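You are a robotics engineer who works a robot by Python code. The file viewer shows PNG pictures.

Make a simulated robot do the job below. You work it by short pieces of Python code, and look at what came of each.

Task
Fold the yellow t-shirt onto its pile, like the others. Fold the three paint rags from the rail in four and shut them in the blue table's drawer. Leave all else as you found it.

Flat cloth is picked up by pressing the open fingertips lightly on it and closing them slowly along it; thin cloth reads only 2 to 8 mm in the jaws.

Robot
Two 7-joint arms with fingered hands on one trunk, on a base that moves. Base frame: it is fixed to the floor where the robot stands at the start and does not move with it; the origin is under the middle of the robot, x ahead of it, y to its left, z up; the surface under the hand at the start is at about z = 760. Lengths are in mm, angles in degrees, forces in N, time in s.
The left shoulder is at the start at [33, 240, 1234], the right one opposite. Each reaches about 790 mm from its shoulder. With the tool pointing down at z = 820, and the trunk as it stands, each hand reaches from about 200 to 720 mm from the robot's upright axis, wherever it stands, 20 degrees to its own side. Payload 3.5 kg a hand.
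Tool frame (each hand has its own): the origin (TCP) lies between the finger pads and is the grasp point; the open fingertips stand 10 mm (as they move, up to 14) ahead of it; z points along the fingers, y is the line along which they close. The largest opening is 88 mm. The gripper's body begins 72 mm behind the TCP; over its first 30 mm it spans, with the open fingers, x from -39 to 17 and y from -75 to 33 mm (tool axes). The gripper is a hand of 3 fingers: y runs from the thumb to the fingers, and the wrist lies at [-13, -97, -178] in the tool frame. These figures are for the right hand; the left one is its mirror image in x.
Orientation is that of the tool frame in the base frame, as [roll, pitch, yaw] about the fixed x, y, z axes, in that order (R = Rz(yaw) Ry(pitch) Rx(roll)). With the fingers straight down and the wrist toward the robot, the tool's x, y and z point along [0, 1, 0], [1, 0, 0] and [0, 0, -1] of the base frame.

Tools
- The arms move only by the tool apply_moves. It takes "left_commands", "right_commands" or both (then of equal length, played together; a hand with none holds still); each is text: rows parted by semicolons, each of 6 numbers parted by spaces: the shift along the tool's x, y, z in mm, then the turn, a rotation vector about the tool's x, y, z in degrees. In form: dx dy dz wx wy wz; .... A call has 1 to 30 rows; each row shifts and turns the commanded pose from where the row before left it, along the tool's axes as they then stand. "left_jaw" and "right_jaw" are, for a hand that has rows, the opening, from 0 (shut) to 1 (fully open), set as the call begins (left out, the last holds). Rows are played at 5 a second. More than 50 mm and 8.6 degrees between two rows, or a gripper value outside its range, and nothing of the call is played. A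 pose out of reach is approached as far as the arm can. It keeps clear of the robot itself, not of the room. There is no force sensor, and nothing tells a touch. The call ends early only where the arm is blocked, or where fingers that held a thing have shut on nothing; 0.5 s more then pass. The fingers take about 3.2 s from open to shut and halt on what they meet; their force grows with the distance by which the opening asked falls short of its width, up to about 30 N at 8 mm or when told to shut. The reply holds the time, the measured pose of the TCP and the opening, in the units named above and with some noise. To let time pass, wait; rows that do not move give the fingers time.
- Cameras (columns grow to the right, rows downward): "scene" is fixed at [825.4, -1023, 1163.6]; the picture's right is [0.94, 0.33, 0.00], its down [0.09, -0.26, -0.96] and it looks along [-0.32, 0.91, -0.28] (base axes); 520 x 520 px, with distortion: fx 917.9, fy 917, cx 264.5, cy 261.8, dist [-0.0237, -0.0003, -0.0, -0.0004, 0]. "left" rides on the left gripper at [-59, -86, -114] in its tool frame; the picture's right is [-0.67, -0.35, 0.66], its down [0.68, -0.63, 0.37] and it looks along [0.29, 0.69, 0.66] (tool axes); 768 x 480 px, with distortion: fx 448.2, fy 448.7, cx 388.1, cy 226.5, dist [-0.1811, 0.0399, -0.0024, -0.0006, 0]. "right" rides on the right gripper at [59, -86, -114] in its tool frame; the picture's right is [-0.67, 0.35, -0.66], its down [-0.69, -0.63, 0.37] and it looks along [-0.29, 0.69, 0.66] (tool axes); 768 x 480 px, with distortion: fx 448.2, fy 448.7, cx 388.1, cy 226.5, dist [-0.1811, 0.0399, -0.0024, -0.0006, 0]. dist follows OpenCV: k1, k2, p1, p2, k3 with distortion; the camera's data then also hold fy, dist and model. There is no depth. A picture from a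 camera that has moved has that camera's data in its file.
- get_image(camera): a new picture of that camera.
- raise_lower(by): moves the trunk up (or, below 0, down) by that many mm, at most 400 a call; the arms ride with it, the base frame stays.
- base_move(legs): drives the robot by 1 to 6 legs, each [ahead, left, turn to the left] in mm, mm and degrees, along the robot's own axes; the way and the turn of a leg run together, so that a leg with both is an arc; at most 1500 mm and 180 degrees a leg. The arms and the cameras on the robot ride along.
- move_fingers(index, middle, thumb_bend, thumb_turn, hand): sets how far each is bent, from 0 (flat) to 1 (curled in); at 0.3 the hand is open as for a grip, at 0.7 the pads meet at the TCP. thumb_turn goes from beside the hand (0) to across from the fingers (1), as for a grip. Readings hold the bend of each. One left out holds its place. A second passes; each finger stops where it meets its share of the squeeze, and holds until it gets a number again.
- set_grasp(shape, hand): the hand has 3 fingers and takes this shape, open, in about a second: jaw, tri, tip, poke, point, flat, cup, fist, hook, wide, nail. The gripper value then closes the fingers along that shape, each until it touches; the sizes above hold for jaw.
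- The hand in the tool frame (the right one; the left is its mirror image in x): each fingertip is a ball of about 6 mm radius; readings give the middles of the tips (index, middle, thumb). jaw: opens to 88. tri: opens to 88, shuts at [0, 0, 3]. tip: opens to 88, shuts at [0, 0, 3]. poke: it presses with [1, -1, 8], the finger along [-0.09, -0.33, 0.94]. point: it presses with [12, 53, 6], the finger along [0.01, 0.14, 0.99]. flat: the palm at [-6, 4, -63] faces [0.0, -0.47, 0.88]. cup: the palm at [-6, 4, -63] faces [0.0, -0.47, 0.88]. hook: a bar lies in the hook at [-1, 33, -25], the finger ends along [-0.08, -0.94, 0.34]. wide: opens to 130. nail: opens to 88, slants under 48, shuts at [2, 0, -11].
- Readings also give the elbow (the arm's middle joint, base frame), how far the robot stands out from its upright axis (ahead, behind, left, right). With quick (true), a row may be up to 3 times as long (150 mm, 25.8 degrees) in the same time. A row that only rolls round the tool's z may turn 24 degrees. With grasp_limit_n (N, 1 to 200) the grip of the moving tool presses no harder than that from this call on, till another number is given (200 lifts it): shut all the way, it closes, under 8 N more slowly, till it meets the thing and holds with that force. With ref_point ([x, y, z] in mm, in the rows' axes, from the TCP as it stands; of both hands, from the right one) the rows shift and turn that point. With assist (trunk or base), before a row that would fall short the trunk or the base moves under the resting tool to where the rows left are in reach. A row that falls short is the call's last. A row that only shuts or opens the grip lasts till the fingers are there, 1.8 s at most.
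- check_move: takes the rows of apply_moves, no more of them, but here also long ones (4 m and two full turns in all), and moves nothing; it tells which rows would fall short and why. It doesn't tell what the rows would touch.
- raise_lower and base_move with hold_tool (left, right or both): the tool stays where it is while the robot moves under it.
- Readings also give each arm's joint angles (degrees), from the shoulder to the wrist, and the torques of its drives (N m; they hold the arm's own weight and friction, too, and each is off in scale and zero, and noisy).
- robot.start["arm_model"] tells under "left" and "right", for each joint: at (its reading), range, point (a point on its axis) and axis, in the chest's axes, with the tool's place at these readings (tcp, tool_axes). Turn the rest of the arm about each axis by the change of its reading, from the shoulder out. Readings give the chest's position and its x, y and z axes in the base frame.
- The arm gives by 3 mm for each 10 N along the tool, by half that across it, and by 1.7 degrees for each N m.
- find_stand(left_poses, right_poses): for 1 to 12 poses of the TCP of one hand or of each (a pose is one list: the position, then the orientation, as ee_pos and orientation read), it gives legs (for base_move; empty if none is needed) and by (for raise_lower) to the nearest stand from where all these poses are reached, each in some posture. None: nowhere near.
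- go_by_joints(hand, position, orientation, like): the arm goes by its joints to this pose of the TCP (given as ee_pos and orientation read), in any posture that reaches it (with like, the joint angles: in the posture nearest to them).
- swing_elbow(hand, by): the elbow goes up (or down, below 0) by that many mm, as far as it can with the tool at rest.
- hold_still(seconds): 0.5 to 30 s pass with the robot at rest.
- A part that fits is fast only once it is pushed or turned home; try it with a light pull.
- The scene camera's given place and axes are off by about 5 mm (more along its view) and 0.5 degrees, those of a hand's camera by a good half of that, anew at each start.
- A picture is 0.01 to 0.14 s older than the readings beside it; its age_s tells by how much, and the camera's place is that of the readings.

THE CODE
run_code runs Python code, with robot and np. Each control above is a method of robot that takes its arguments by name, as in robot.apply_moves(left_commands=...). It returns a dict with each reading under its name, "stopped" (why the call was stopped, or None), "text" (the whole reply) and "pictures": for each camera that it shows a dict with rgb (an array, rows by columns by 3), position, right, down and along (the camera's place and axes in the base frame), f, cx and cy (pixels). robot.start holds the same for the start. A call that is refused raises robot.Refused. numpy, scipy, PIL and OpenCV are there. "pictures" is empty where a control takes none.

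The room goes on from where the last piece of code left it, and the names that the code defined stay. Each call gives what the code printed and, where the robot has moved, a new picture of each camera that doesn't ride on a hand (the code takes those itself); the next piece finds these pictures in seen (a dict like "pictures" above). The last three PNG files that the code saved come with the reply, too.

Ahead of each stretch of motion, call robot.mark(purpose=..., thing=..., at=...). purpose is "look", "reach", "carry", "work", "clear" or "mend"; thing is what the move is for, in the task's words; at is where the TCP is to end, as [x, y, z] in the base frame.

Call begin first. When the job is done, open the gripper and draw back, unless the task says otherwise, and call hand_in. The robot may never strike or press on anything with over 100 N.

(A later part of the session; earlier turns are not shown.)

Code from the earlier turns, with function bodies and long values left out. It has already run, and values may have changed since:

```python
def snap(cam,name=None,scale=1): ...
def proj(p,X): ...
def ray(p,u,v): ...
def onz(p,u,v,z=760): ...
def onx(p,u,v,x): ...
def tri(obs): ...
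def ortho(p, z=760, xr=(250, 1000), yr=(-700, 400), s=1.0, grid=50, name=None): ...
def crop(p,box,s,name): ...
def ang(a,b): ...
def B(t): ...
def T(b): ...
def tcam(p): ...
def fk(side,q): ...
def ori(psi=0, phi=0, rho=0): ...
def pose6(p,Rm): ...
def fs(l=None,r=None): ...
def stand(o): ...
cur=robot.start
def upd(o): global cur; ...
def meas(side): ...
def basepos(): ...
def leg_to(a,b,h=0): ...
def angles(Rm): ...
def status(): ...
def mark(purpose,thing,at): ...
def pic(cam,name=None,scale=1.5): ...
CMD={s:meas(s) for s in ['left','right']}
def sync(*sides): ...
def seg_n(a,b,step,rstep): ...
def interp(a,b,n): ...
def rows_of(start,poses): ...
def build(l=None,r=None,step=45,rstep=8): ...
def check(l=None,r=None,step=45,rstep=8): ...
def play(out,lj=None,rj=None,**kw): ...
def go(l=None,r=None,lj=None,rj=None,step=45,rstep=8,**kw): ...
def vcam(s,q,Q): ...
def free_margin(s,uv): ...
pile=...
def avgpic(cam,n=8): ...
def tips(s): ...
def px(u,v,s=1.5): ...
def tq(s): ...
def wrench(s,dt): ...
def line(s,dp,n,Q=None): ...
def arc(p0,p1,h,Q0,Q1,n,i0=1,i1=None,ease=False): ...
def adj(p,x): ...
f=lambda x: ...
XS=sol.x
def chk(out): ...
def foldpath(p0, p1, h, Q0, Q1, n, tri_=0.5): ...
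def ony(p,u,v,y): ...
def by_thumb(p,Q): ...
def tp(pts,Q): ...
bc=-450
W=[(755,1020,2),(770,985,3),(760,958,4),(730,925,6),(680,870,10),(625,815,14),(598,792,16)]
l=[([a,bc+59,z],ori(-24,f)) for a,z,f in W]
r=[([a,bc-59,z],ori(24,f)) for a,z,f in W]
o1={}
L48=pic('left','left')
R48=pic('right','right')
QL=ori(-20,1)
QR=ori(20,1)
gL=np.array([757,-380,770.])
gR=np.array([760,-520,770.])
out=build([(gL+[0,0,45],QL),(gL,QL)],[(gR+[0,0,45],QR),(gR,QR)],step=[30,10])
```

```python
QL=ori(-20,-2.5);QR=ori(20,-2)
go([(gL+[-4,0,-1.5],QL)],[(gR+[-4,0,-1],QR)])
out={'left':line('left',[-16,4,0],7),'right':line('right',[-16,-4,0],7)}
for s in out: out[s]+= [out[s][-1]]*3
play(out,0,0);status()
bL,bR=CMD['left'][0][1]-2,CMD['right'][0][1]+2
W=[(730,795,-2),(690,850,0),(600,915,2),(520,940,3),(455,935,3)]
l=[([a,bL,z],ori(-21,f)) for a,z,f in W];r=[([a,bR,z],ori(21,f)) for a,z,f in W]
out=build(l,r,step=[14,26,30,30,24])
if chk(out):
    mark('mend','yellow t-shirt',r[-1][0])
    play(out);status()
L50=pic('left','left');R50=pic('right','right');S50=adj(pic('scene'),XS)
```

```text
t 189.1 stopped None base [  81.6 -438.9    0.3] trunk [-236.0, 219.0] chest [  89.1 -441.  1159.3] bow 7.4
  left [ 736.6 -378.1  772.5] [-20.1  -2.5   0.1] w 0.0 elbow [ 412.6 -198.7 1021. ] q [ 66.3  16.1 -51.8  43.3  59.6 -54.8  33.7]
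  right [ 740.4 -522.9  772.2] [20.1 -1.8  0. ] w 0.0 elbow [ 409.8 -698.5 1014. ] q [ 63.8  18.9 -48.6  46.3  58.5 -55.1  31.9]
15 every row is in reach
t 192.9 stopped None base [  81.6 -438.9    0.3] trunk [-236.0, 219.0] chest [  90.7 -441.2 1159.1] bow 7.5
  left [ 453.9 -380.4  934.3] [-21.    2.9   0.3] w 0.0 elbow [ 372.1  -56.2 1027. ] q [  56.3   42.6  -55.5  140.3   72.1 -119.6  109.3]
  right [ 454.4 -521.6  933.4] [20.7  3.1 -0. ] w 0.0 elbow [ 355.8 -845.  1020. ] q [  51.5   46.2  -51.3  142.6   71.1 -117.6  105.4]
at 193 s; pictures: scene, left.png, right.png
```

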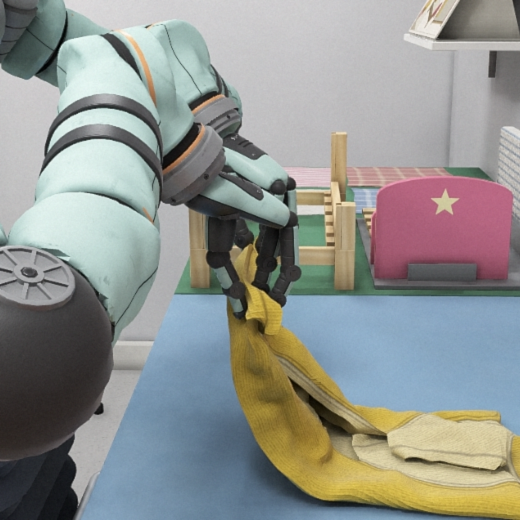

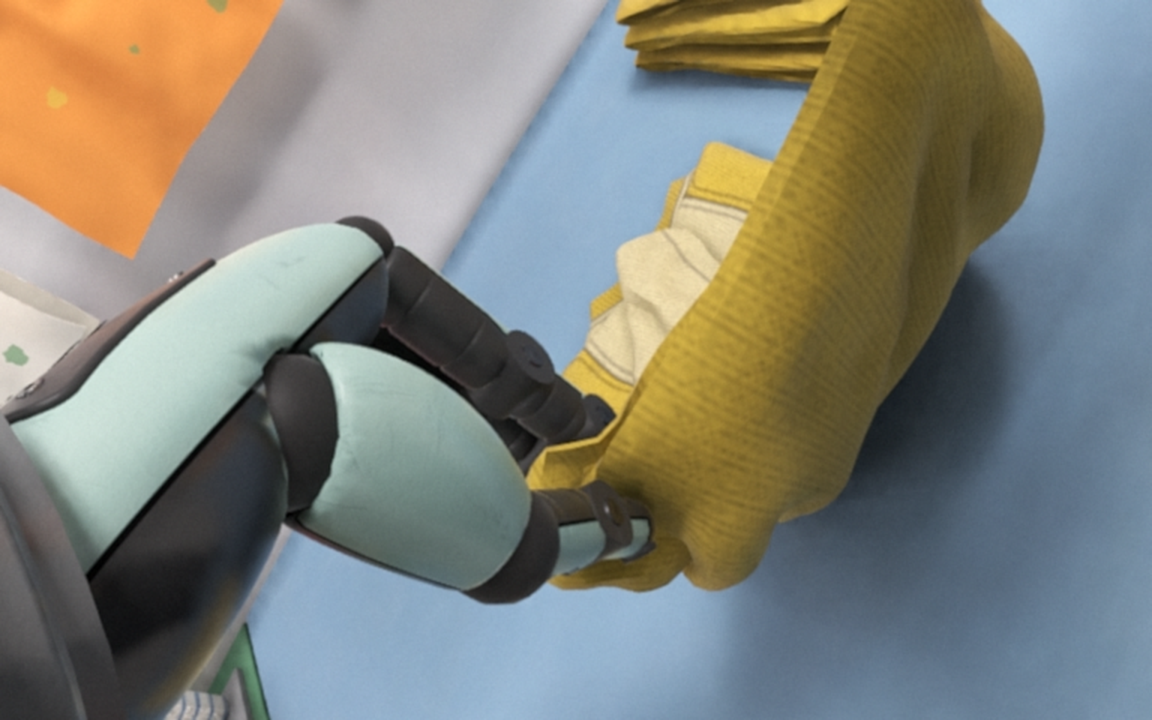

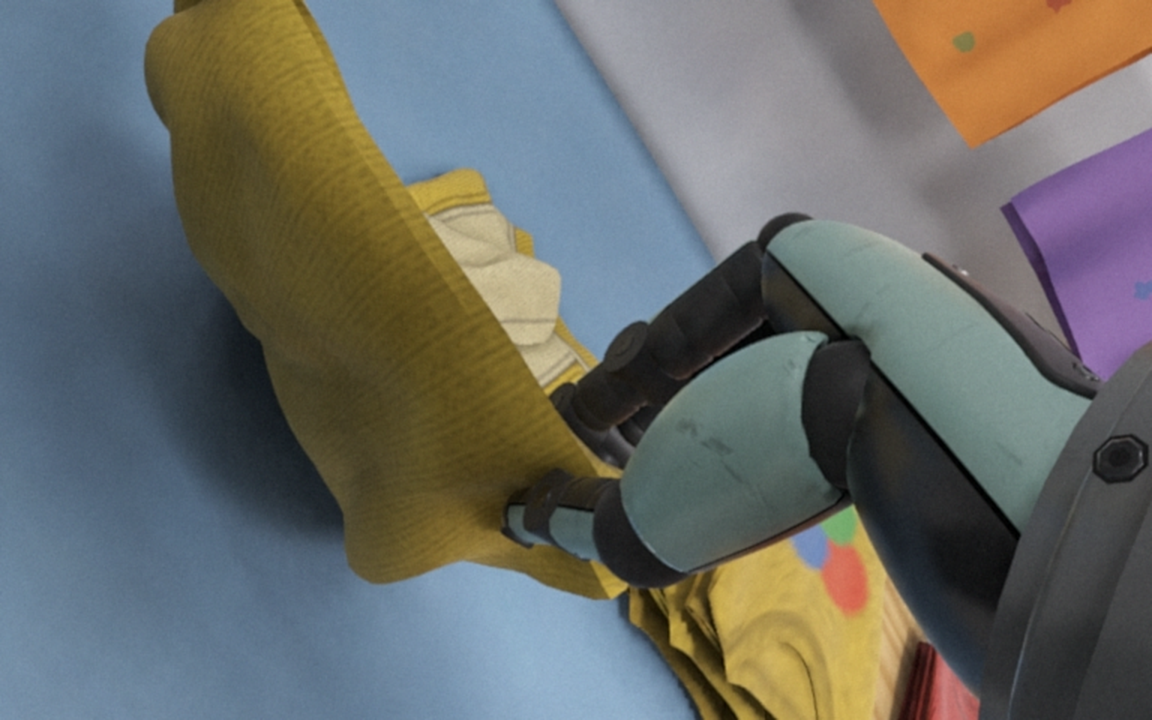

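```python
print('shR',onz(L50,*px(712,143),768),onz(S50,518,480,768),'shL',onz(R50,*px(478,170),768),onz(S50,500,415,768))
print('neckL',tri([(L50,*px(592,305)),(R50,*px(532,236))]),'neckR',tri([(L50,*px(672,183)),(R50,*px(597,362))]),'sleeve',tri([(L50,*px(618,248)),(R50,*px(561,277))]))
crop(S50,(200,220,520,520),3,'c1')
ortho(S50,z=772,xr=(440,760),yr=(-600,-320),s=3,grid=20,name='c2')
```

```text
shR [ 679.9 -552.6  768. ] [ 679.4 -500.8  768. ] shL [ 694.9 -369.9  768. ] [ 691.3 -371.8  768. ]
neckL (array([ 718.1, -422.7,  758. ]), [1.8094366827215744, 1.8094366827216093]) neckR (array([ 699.4, -520.2,  765.6]), [0.9768845789457006, 0.9768845789456373]) sleeve (array([ 690.4, -461. ,  783.6]), [0.8060850298814556, 0.8060850298816816])
at 193 s; pictures: c1.png, c2.png
```

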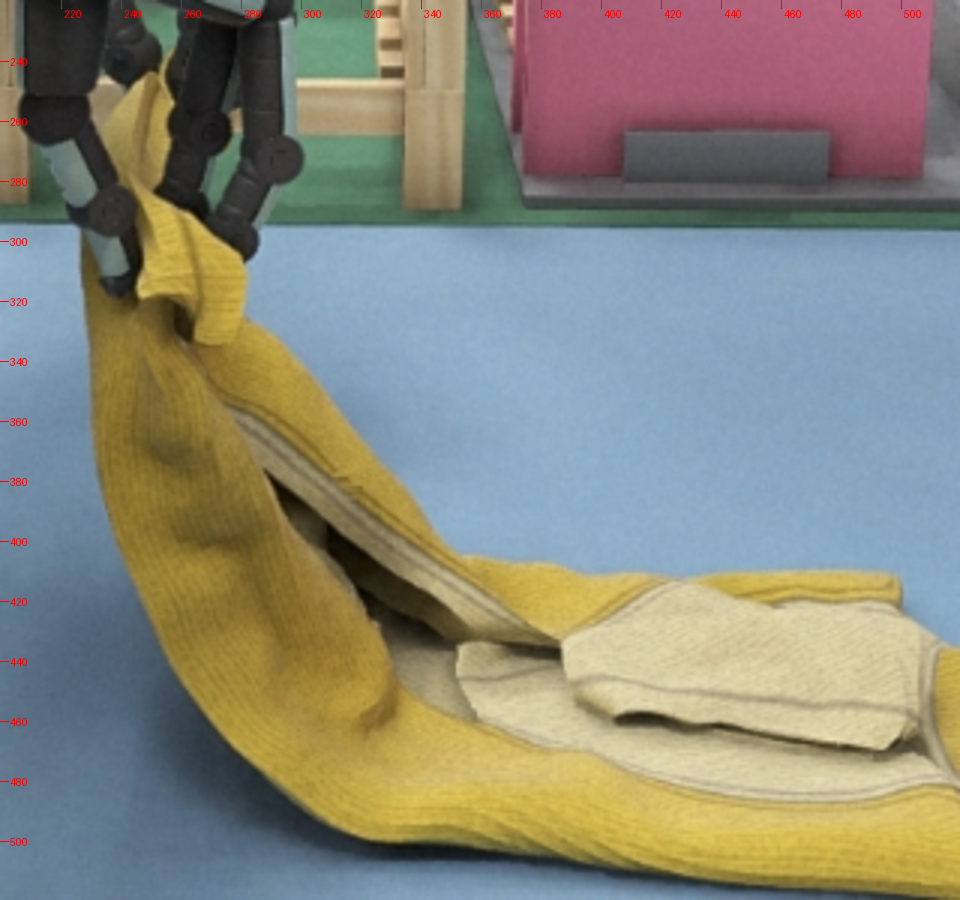

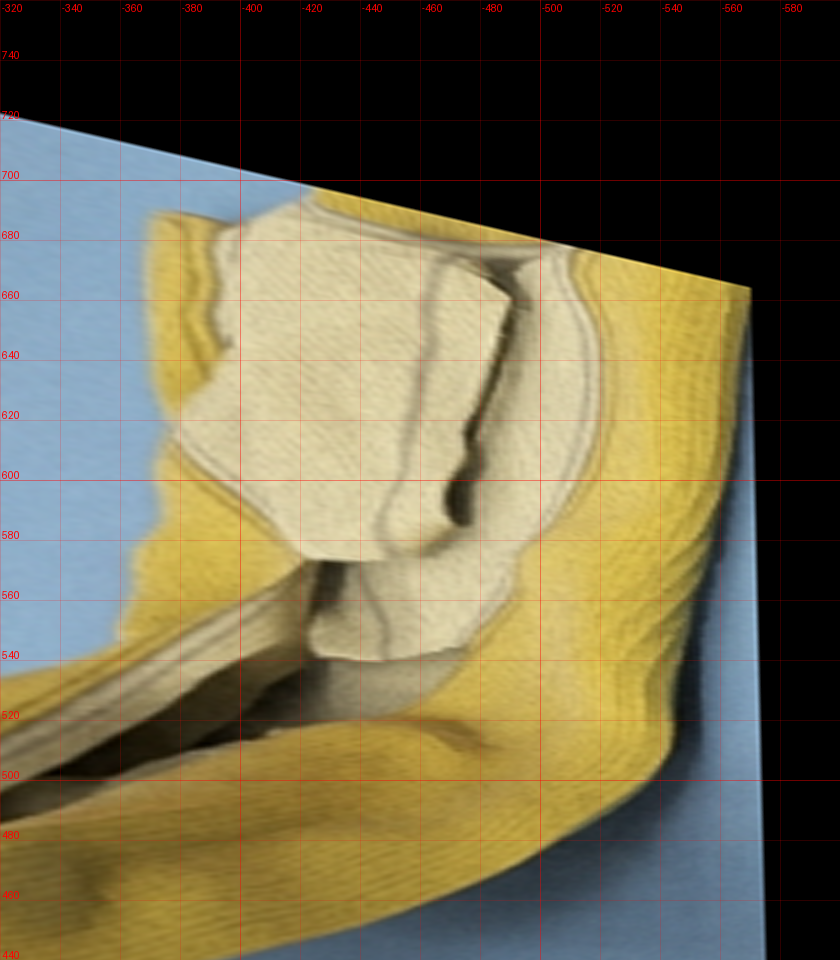

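```python
W=[(515,918,2,0.4),(580,868,0,0.8),(622,824,-3,1),(642,801,-4,1)]
l=[([a+5*k,-380-11*k,z],ori(-23,f)) for a,z,f,k in W];r=[([a-5*k,-521-9*k,z],ori(18,f)) for a,z,f,k in W]
out=build(l,r,step=[24,24,20,12])
if chk(out):
    mark('mend','yellow t-shirt',r[-1][0])
    play(out);status()
    S51=adj(pic('scene'),XS);L51=pic('left','c1')
    o1={}
    for s,sg,ps in (('left',-1,-23),('right',1,18)):
        p=CMD[s][0]
        o1[s]=interp(CMD[s],(p+[24,4*sg,1],ori(ps,5)),6)
        o1[s]+=interp(o1[s][-1],(p+[55,5*sg,2],ori(ps,12)),3)
        o1[s]+=interp(o1[s][-1],(p+[55,0,40],ori(ps,10)),2)
        o1[s]+=interp(o1[s][-1],(p+[-20,-20*sg,85],ori(ps+4*sg,4)),3)
    mark('clear','yellow t-shirt',o1['right'][-1][0])
    play(o1,0.5,0.5);status()
L52=pic('left','left');R52=pic('right','right');S52=adj(pic('scene'),XS)
```

```text
14 every row is in reach
t 196.7 stopped None base [  81.6 -438.9    0.3] trunk [-236.0, 219.0] chest [  91.8 -441.3 1159.1] bow 7.5
  left [ 645.5 -393.   800.4] [-23.   -4.   -0.2] w 0.0 elbow [ 389.3 -125.4 1002. ] q [ 58.2  28.6 -55.6  81.6  58.2 -73.8  58.1]
  right [ 636.8 -529.5  799.4] [17.9 -3.9  0. ] w 0.0 elbow [ 373.3 -788.7  995. ] q [ 53.3  34.1 -52.4  88.6  56.7 -77.4  63.4]
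t 202.1 stopped None base [  81.6 -438.9    0.3] trunk [-236.0, 219.0] chest [  91.2 -441.2 1159.4] bow 7.5
  left [ 625.5 -372.9  884.8] [-26.7   4.3   0.1] w 44.2 elbow [ 379.7  -69.  1028. ] q [ 57.8  40.2 -51.9 102.   60.2 -77.4  62.5]
  right [ 616.6 -549.5  884.4] [21.8  4.3  0.1] w 44.6 elbow [ 360.2 -841.2 1023. ] q [ 52.3  45.5 -47.8 107.8  59.4 -80.1  66.4]
at 202 s; pictures: scene, c1.png, left.png, right.png
```

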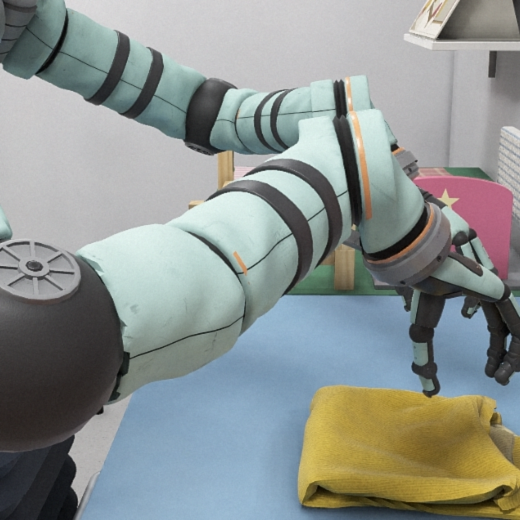

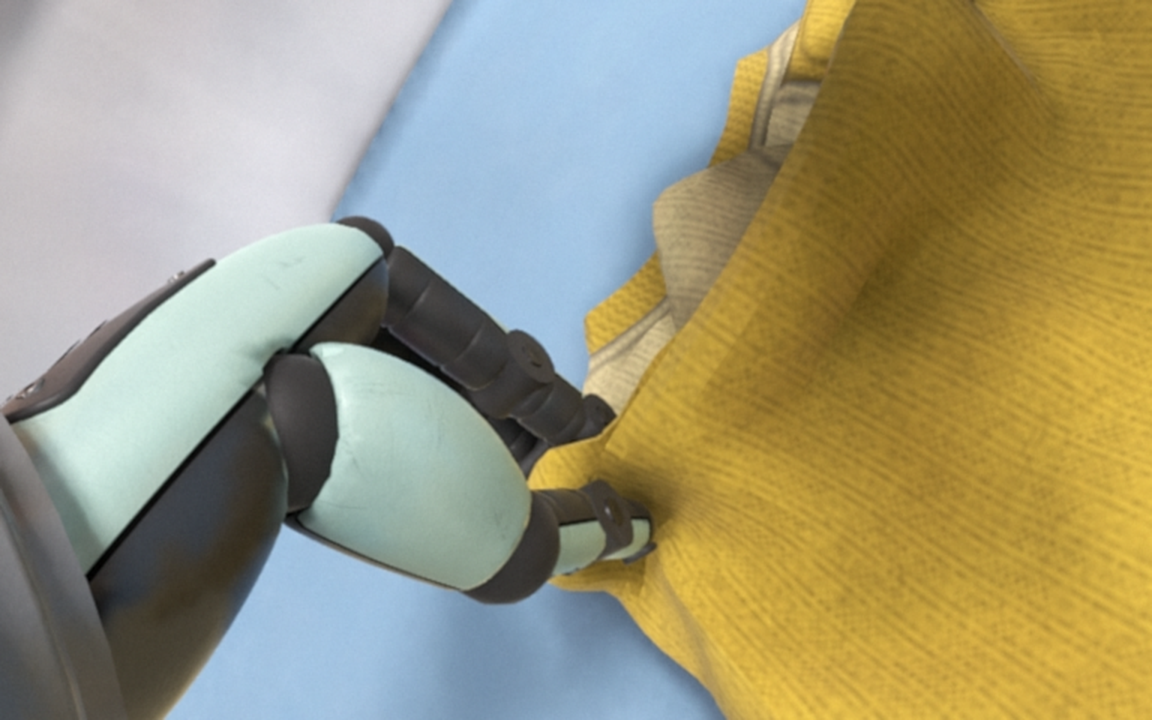

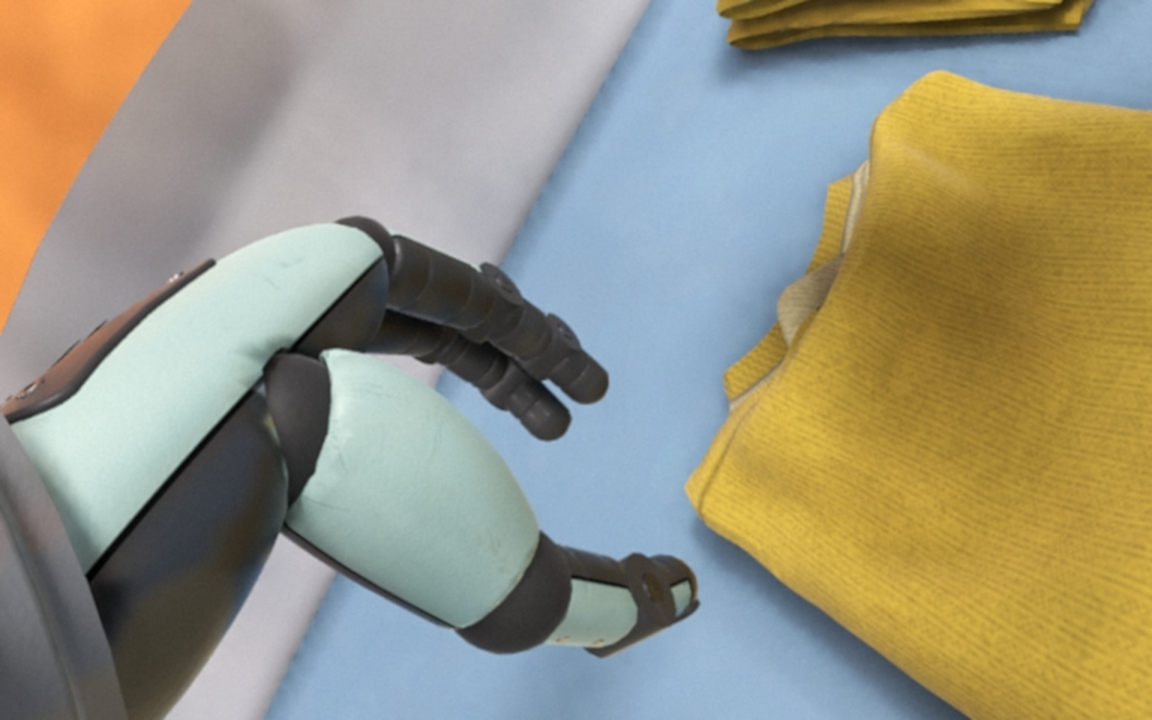

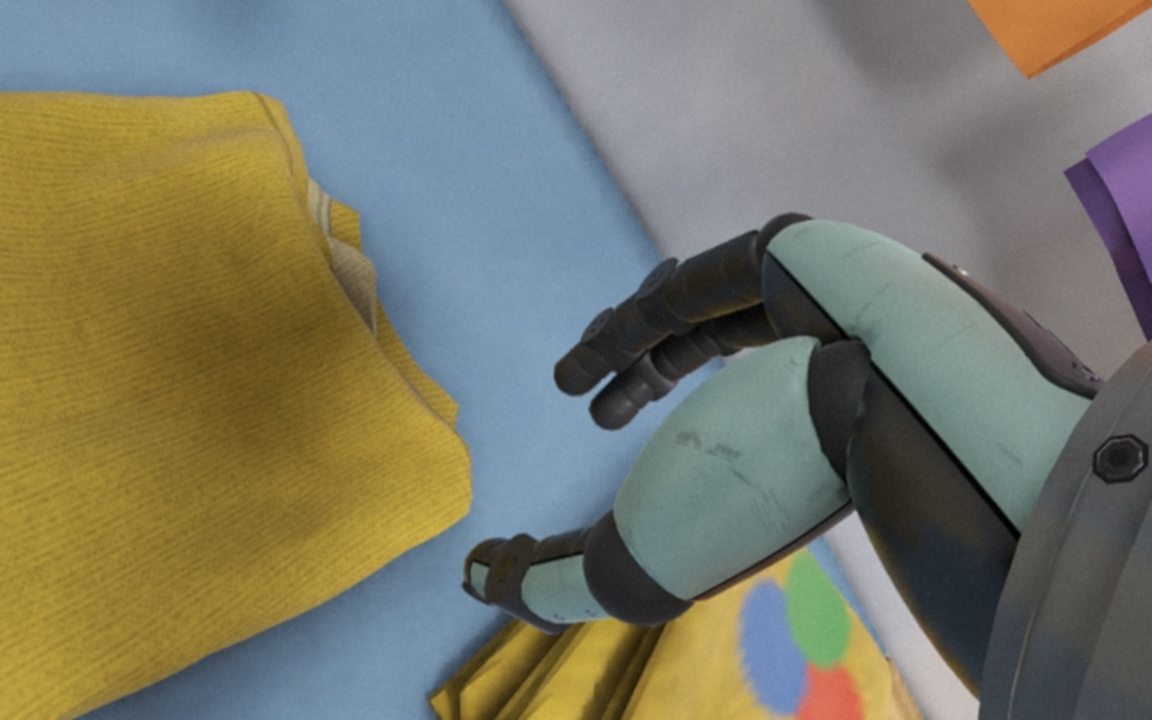

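```python
for n,a,b in [('neckL',(723,378),(359,211)),('neckR',(828,184),(458,405)),('hemL',(685,488),(282,101)),('hemR',(938,70),(471,510))]:
    print(n,tri([(L52,*px(*a)),(R52,*px(*b))]))
print('fold',onz(S52,299,497,772),onz(S52,313,400,772))
crop(S52,(280,360,520,520),5,'c1')
ortho(L52,z=780,xr=(440,760),yr=(-620,-320),s=3,grid=20,name='c2')
r=[([590,-680,930],ori(15,4)),([570,-800,960],ori(0,2))]
m=free_margin('right',proj(vcam('right',*r[-1]),pile));print(m)
out=build(None,r)
if chk(out):
    mark('mend','pile of yellow t-shirts',[670,-840,806])
    play(out);status()
R53=pic('right')
ortho(R53,z=814,xr=(560,900),yr=(-880,-540),s=3,grid=20,name='c3')
```

```text
neckL (array([ 714.7, -420.7,  759.8]), [1.8543024267630273, 1.854302426762865])
neckR (array([ 705.8, -522.7,  762.4]), [1.612852386476431, 1.6128523864763595])
hemL (array([ 689.6, -370.3,  779.1]), [1.5960262008572488, 1.5960262008574264])
hemR (array([ 652.8, -558.3,  797.2]), [3.821689197074228, 3.8216891970740963])
fold [ 491.  -539.8  772. ] [ 506.  -348.7  772. ]
-17.870944486149767
7 every row is in reach
t 204.5 stopped None base [  81.6 -438.9    0.3] trunk [-236.0, 219.0] chest [  91.2 -442.1 1159.4] bow 7.5
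  left [ 625.8 -373.7  884.5] [-26.7   4.1   0.1] w 44.2 elbow [ 380.6  -69.3 1029. ] q [ 57.9  40.1 -51.9 101.8  60.4 -77.4  62.4]
  right [ 568.6 -800.1  959. ] [-0.1  1.9  0.1] w 44.6 elbow [ 224.5 -970.7 1154. ] q [ 33.4  88.2 -28.6 118.7  78.3 -68.   67.3]
at 205 s; pictures: scene, c1.png, c2.png, c3.png
```

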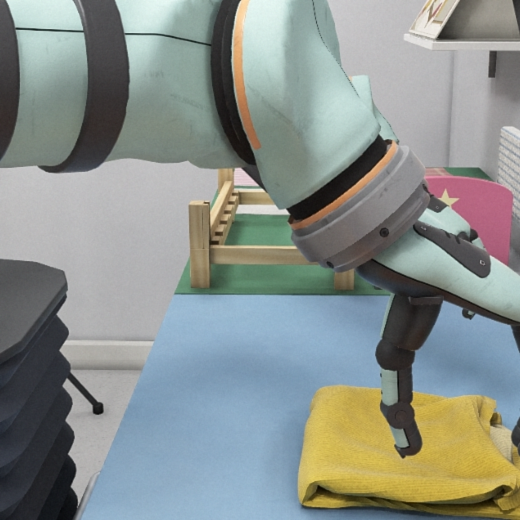

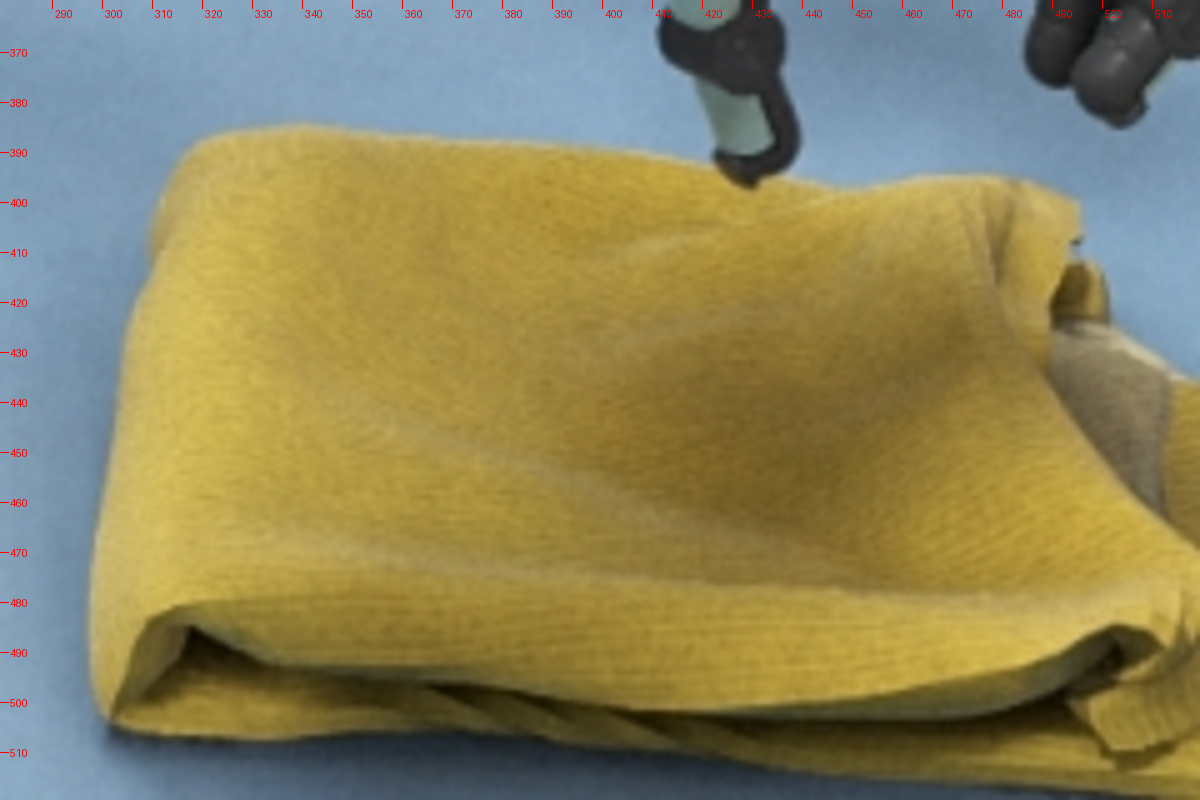

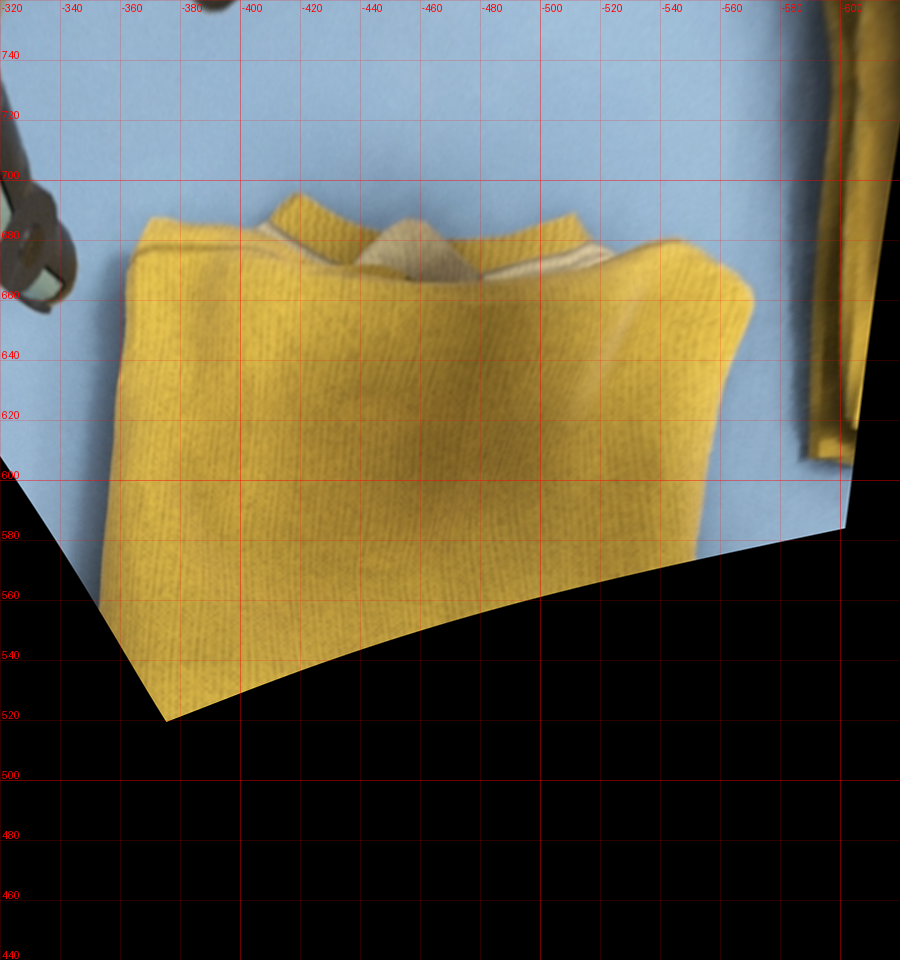

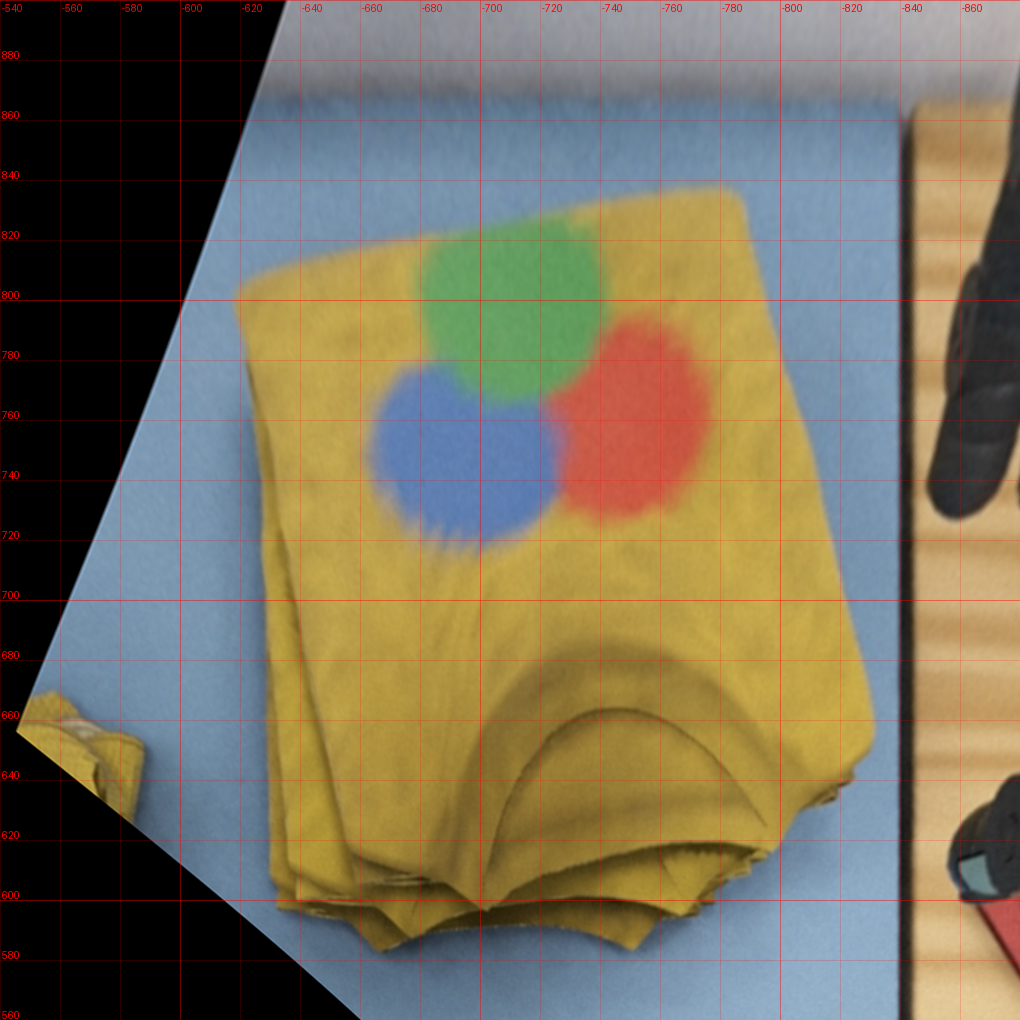

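```python
Q=ori(25,28);tv=np.array(cur['right_fingertips'][2])
def th(p): return (np.array(p,float)-Q@tv,Q)
r=[th([650,-850,850]),th([668,-843,807]),th([671,-830,807]),th([681,-796,807])]
out=build(None,r,step=[40,20,10,8])
if chk(out):
    mark('mend','pile of yellow t-shirts',r[-1][0])
    play(out);status();print(tips('right'))
    R54=pic('right','c1')
    r=[th([679,-808,812]),th([660,-810,860]),([575,-790,950],ori(5,4))]
    go(None,r,step=[12,30,45])
    R55=pic('right')
    ortho(R55,z=814,xr=(560,900),yr=(-880,-540),s=3,grid=20,name='c3')
```

```text
15 every row is in reach
t 208.0 stopped None base [  81.6 -438.9    0.3] trunk [-236.0, 219.0] chest [  91.3 -442.  1160.2] bow 7.4
  left [ 626.  -373.7  884.9] [-26.7   4.1   0.1] w 44.2 elbow [ 379.7  -69.  1029. ] q [ 57.8  40.1 -52.  101.8  60.3 -77.3  62.4]
  right [ 701.1 -786.7  821.9] [25.  28.2  0.1] w 44.9 elbow [ 272.6 -903.8 1004. ] q [ 31.8  55.1 -30.4  74.  106.3 -21.2 -38.5]
[[ 722.3 -770.9  831.6]
 [ 728.1 -783.6  832.9]
 [ 679.  -798.   807.2]]
at 210 s; pictures: scene, c1.png, c3.png
```

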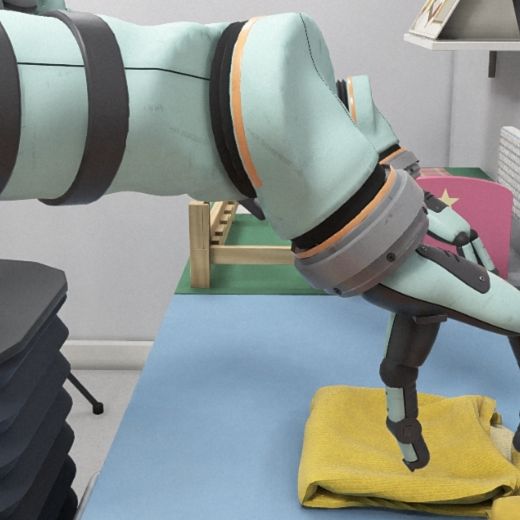

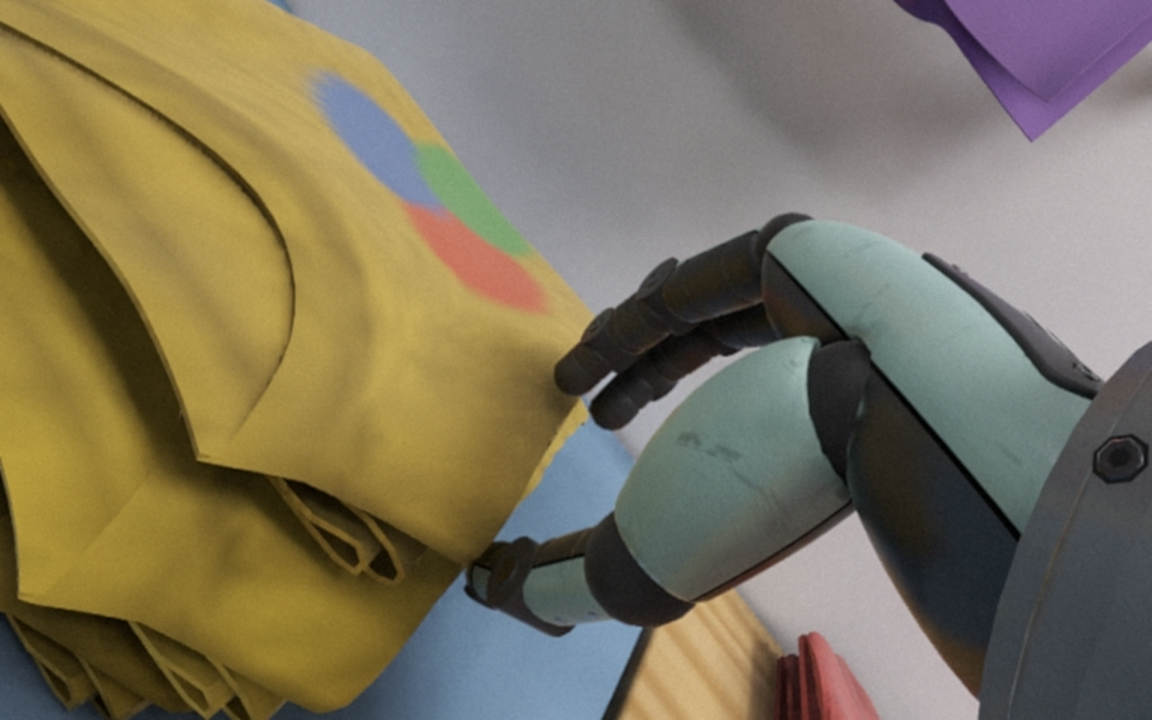

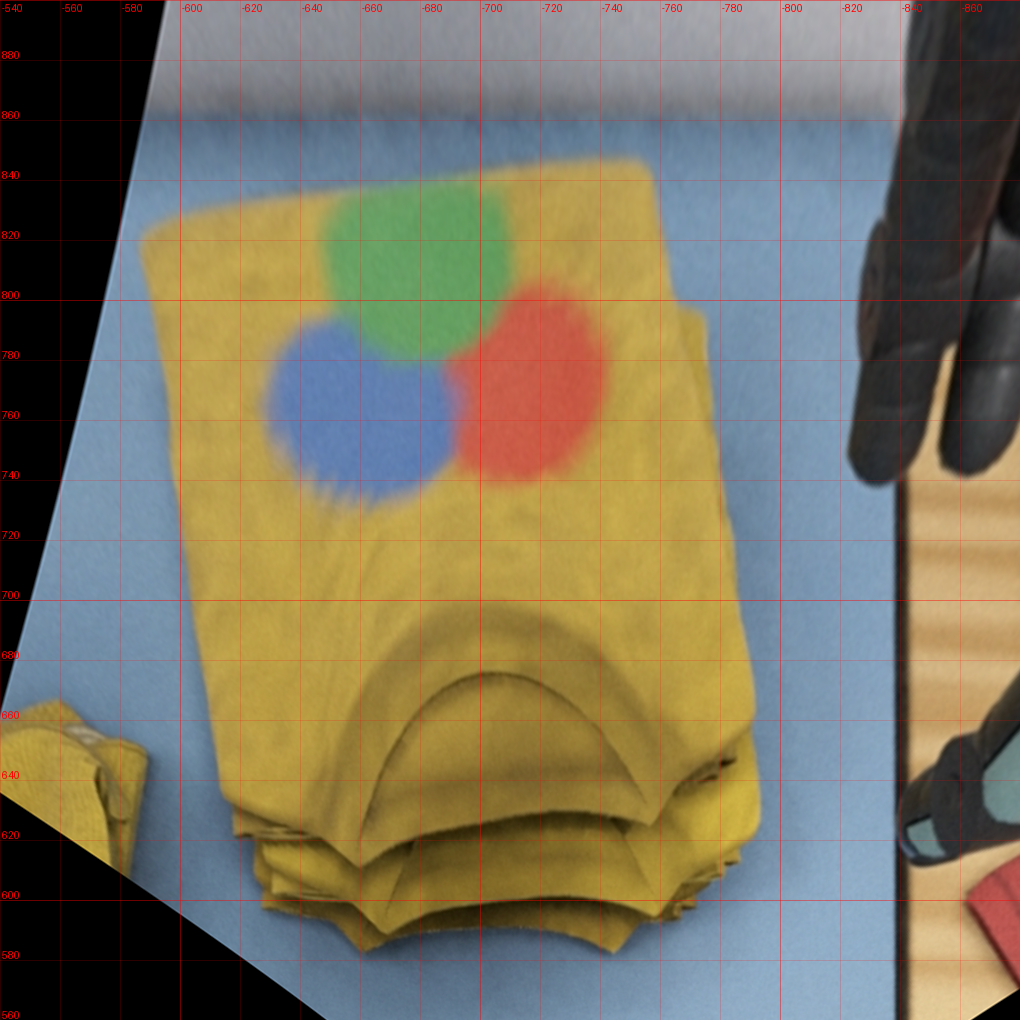

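```python
Q=ori(5,24)
r=[([720,-640,900],ori(5,16)),th([803,-575,845]),th([803,-577,807]),th([803,-603,807])]
out=build(None,r,step=[45,40,18,7])
back=[th([800,-590,812]),th([790,-580,855]),([690,-600,900],ori(8,8))]
if chk(build(None,r+back)):
    mark('mend','pile of yellow t-shirts',r[-1][0])
    play(out);status();print(tips('right'))
    R56=pic('right','c1')
    go(None,back,step=[12,30,45])
R57=pic('right','right');L57=pic('left','left')
ortho(L57,z=814,xr=(560,900),yr=(-880,-540),s=3,grid=20,name='c3')
```

```text
16 every row is in reach
t 213.8 stopped None base [  81.6 -438.9    0.3] trunk [-236.0, 219.0] chest [  92.3 -441.  1159.2] bow 7.5
  left [ 625.8 -372.9  884.4] [-26.7   4.1   0.1] w 44.2 elbow [ 379.7  -69.  1028. ] q [ 57.9  40.2 -51.9 102.1  60.4 -77.6  62.6]
  right [ 827.5 -601.   821. ] [ 5.  24.1 -0.1] w 43.9 elbow [ 406.4 -733.  1016. ] q [ 62.2  25.2 -49.6  46.3  19.4 -31.8  62.3]
[[ 853.5 -593.4  828.8]
 [ 854.7 -607.3  830.1]
 [ 803.2 -603.4  807.9]]
at 216 s; pictures: scene, right.png, left.png, c3.png
```

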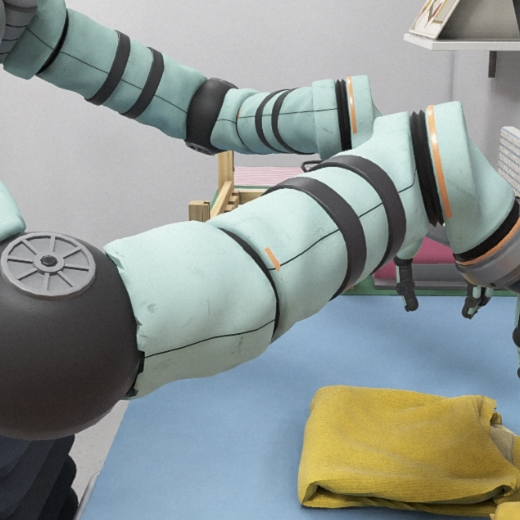

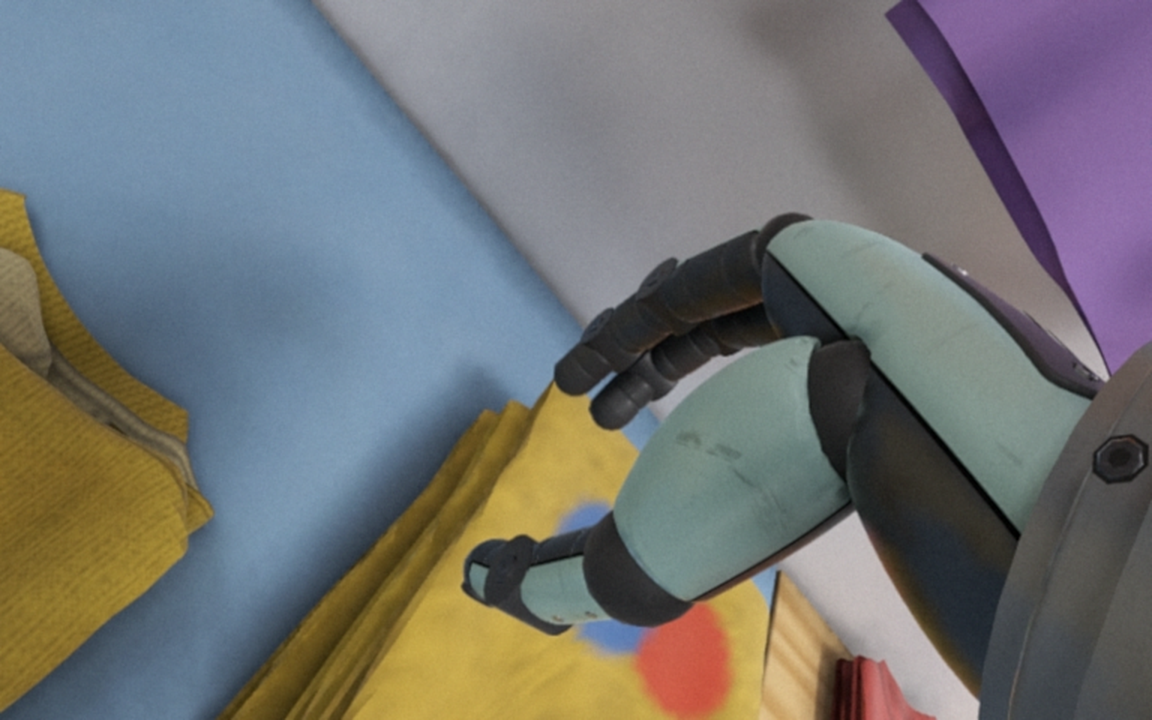

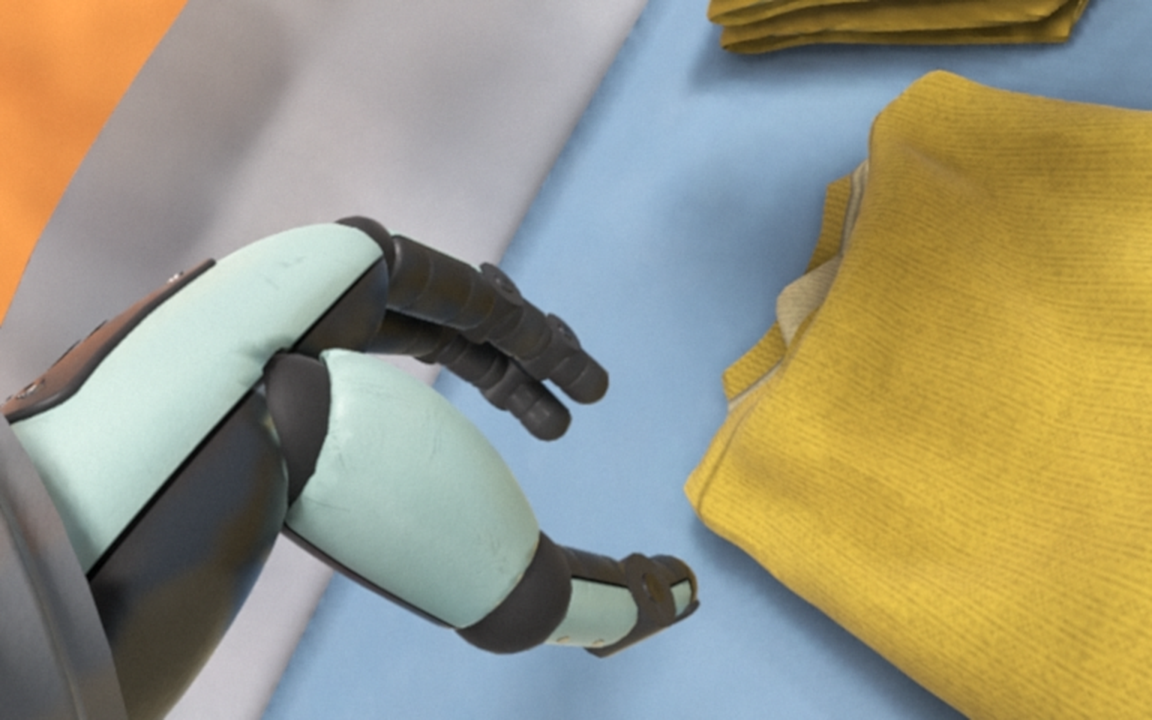

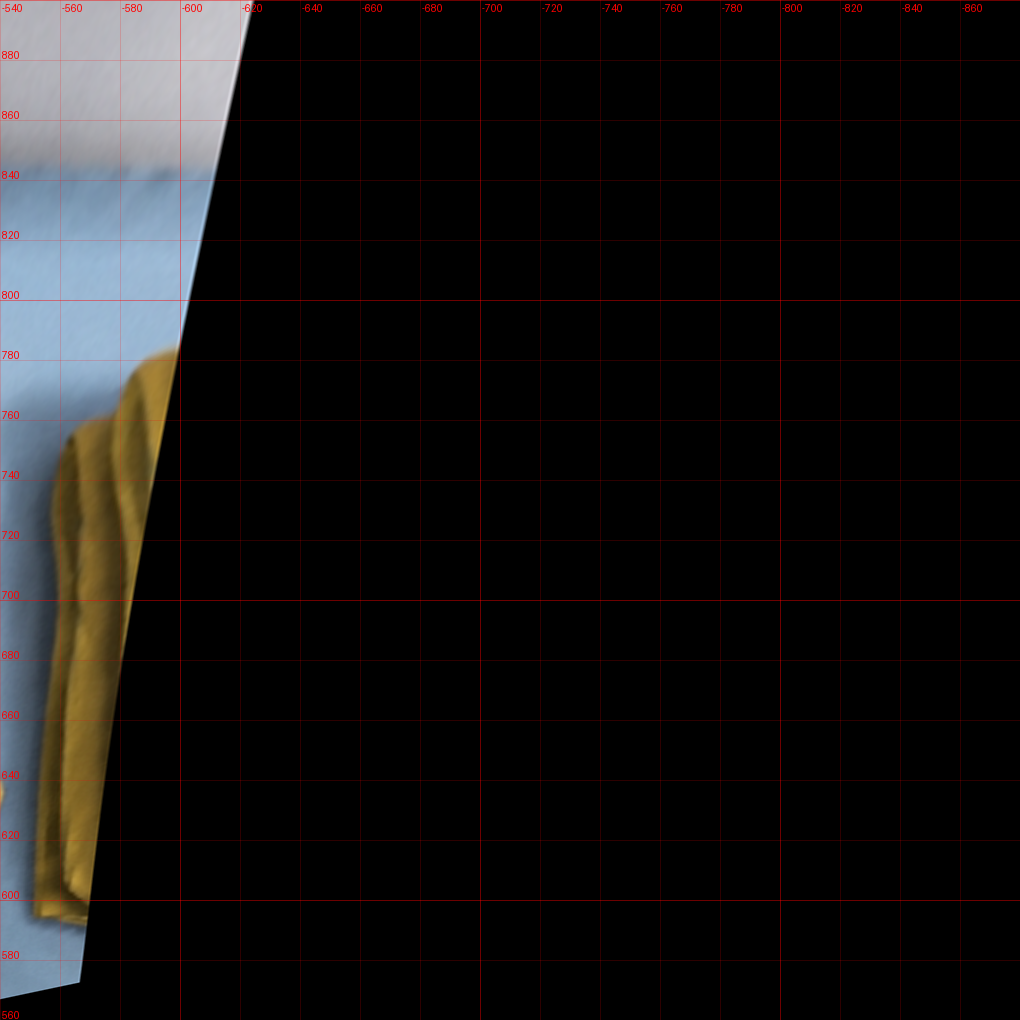

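```python
ortho(R57,z=814,xr=(620,900),yr=(-840,-560),s=3,grid=20,name='c1')
ortho(R57,z=766,xr=(600,760),yr=(-600,-380),s=4,grid=10,name='c2')
print('red',onz(R57,*px(683,660),814),'edge',onz(R57,*px(555,382),814),onz(R57,*px(352,715),814))
```

```text
red [ 758.3 -736.8  814. ] edge [ 819.4 -614.9  814. ] [ 650.5 -622.9  814. ]
at 216 s; pictures: c1.png, c2.png
```

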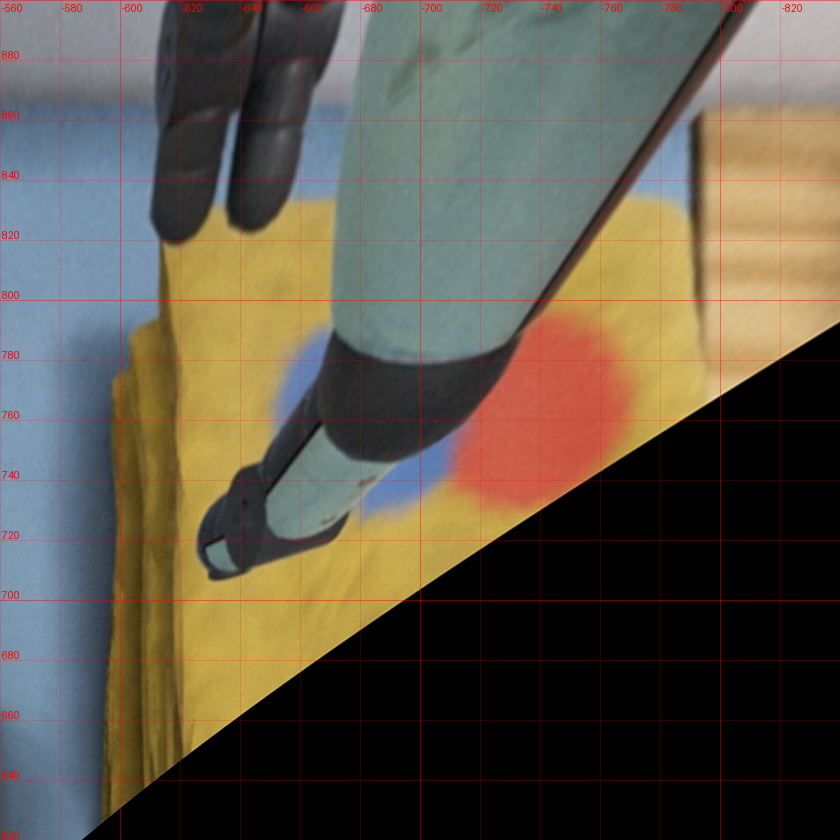

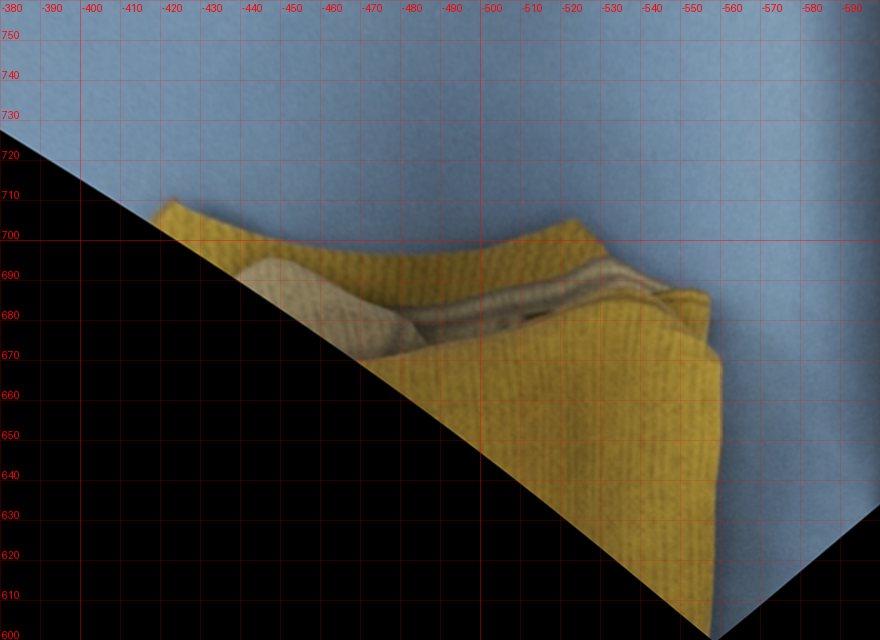

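```python
QL=ori(-22,-6);QR=ori(16,-6)
gL=np.array([677,-391,772.]);gR=np.array([673,-536,772.])
out=build([(gL+[0,0,50],QL),(gL,QL)],[(gR+[0,0,50],QR),(gR,QR)],step=[30,12])
if chk(out):
    mark('reach','yellow t-shirt',gR)
    play(out,0.58,0.58);status()
    for s in CMD: print(s,meas(s)[0]-CMD[s][0],tips(s))
    L58=pic('left','left');R58=pic('right','right')
```

```text
9 every row is in reach
t 218.0 stopped None base [  81.6 -438.9    0.3] trunk [-236.0, 219.0] chest [  90.6 -441.2 1159.3] bow 7.4
  left [ 675.4 -393.1  773.6] [-21.8  -5.8   0.3] w 50.5 elbow [ 399.4 -156.9 1006. ] q [ 61.4  23.2 -57.   66.2  59.  -66.9  50.7]
  right [ 671.2 -534.8  773.6] [16.  -5.7  0.2] w 49.8 elbow [ 383.5 -759.4  992. ] q [ 55.2  28.5 -50.8  73.5  56.5 -71.6  55.1]
left [-1.6 -2.1  1.6] [[ 702.9 -409.6  767. ]
 [ 707.9 -396.5  766.8]
 [ 645.5 -380.2  775.1]]
right [-1.8  1.2  1.6] [[ 699.3 -520.9  767.4]
 [ 703.2 -535.   767.7]
 [ 640.  -543.2  774.4]]
at 218 s; pictures: scene, left.png, right.png
```

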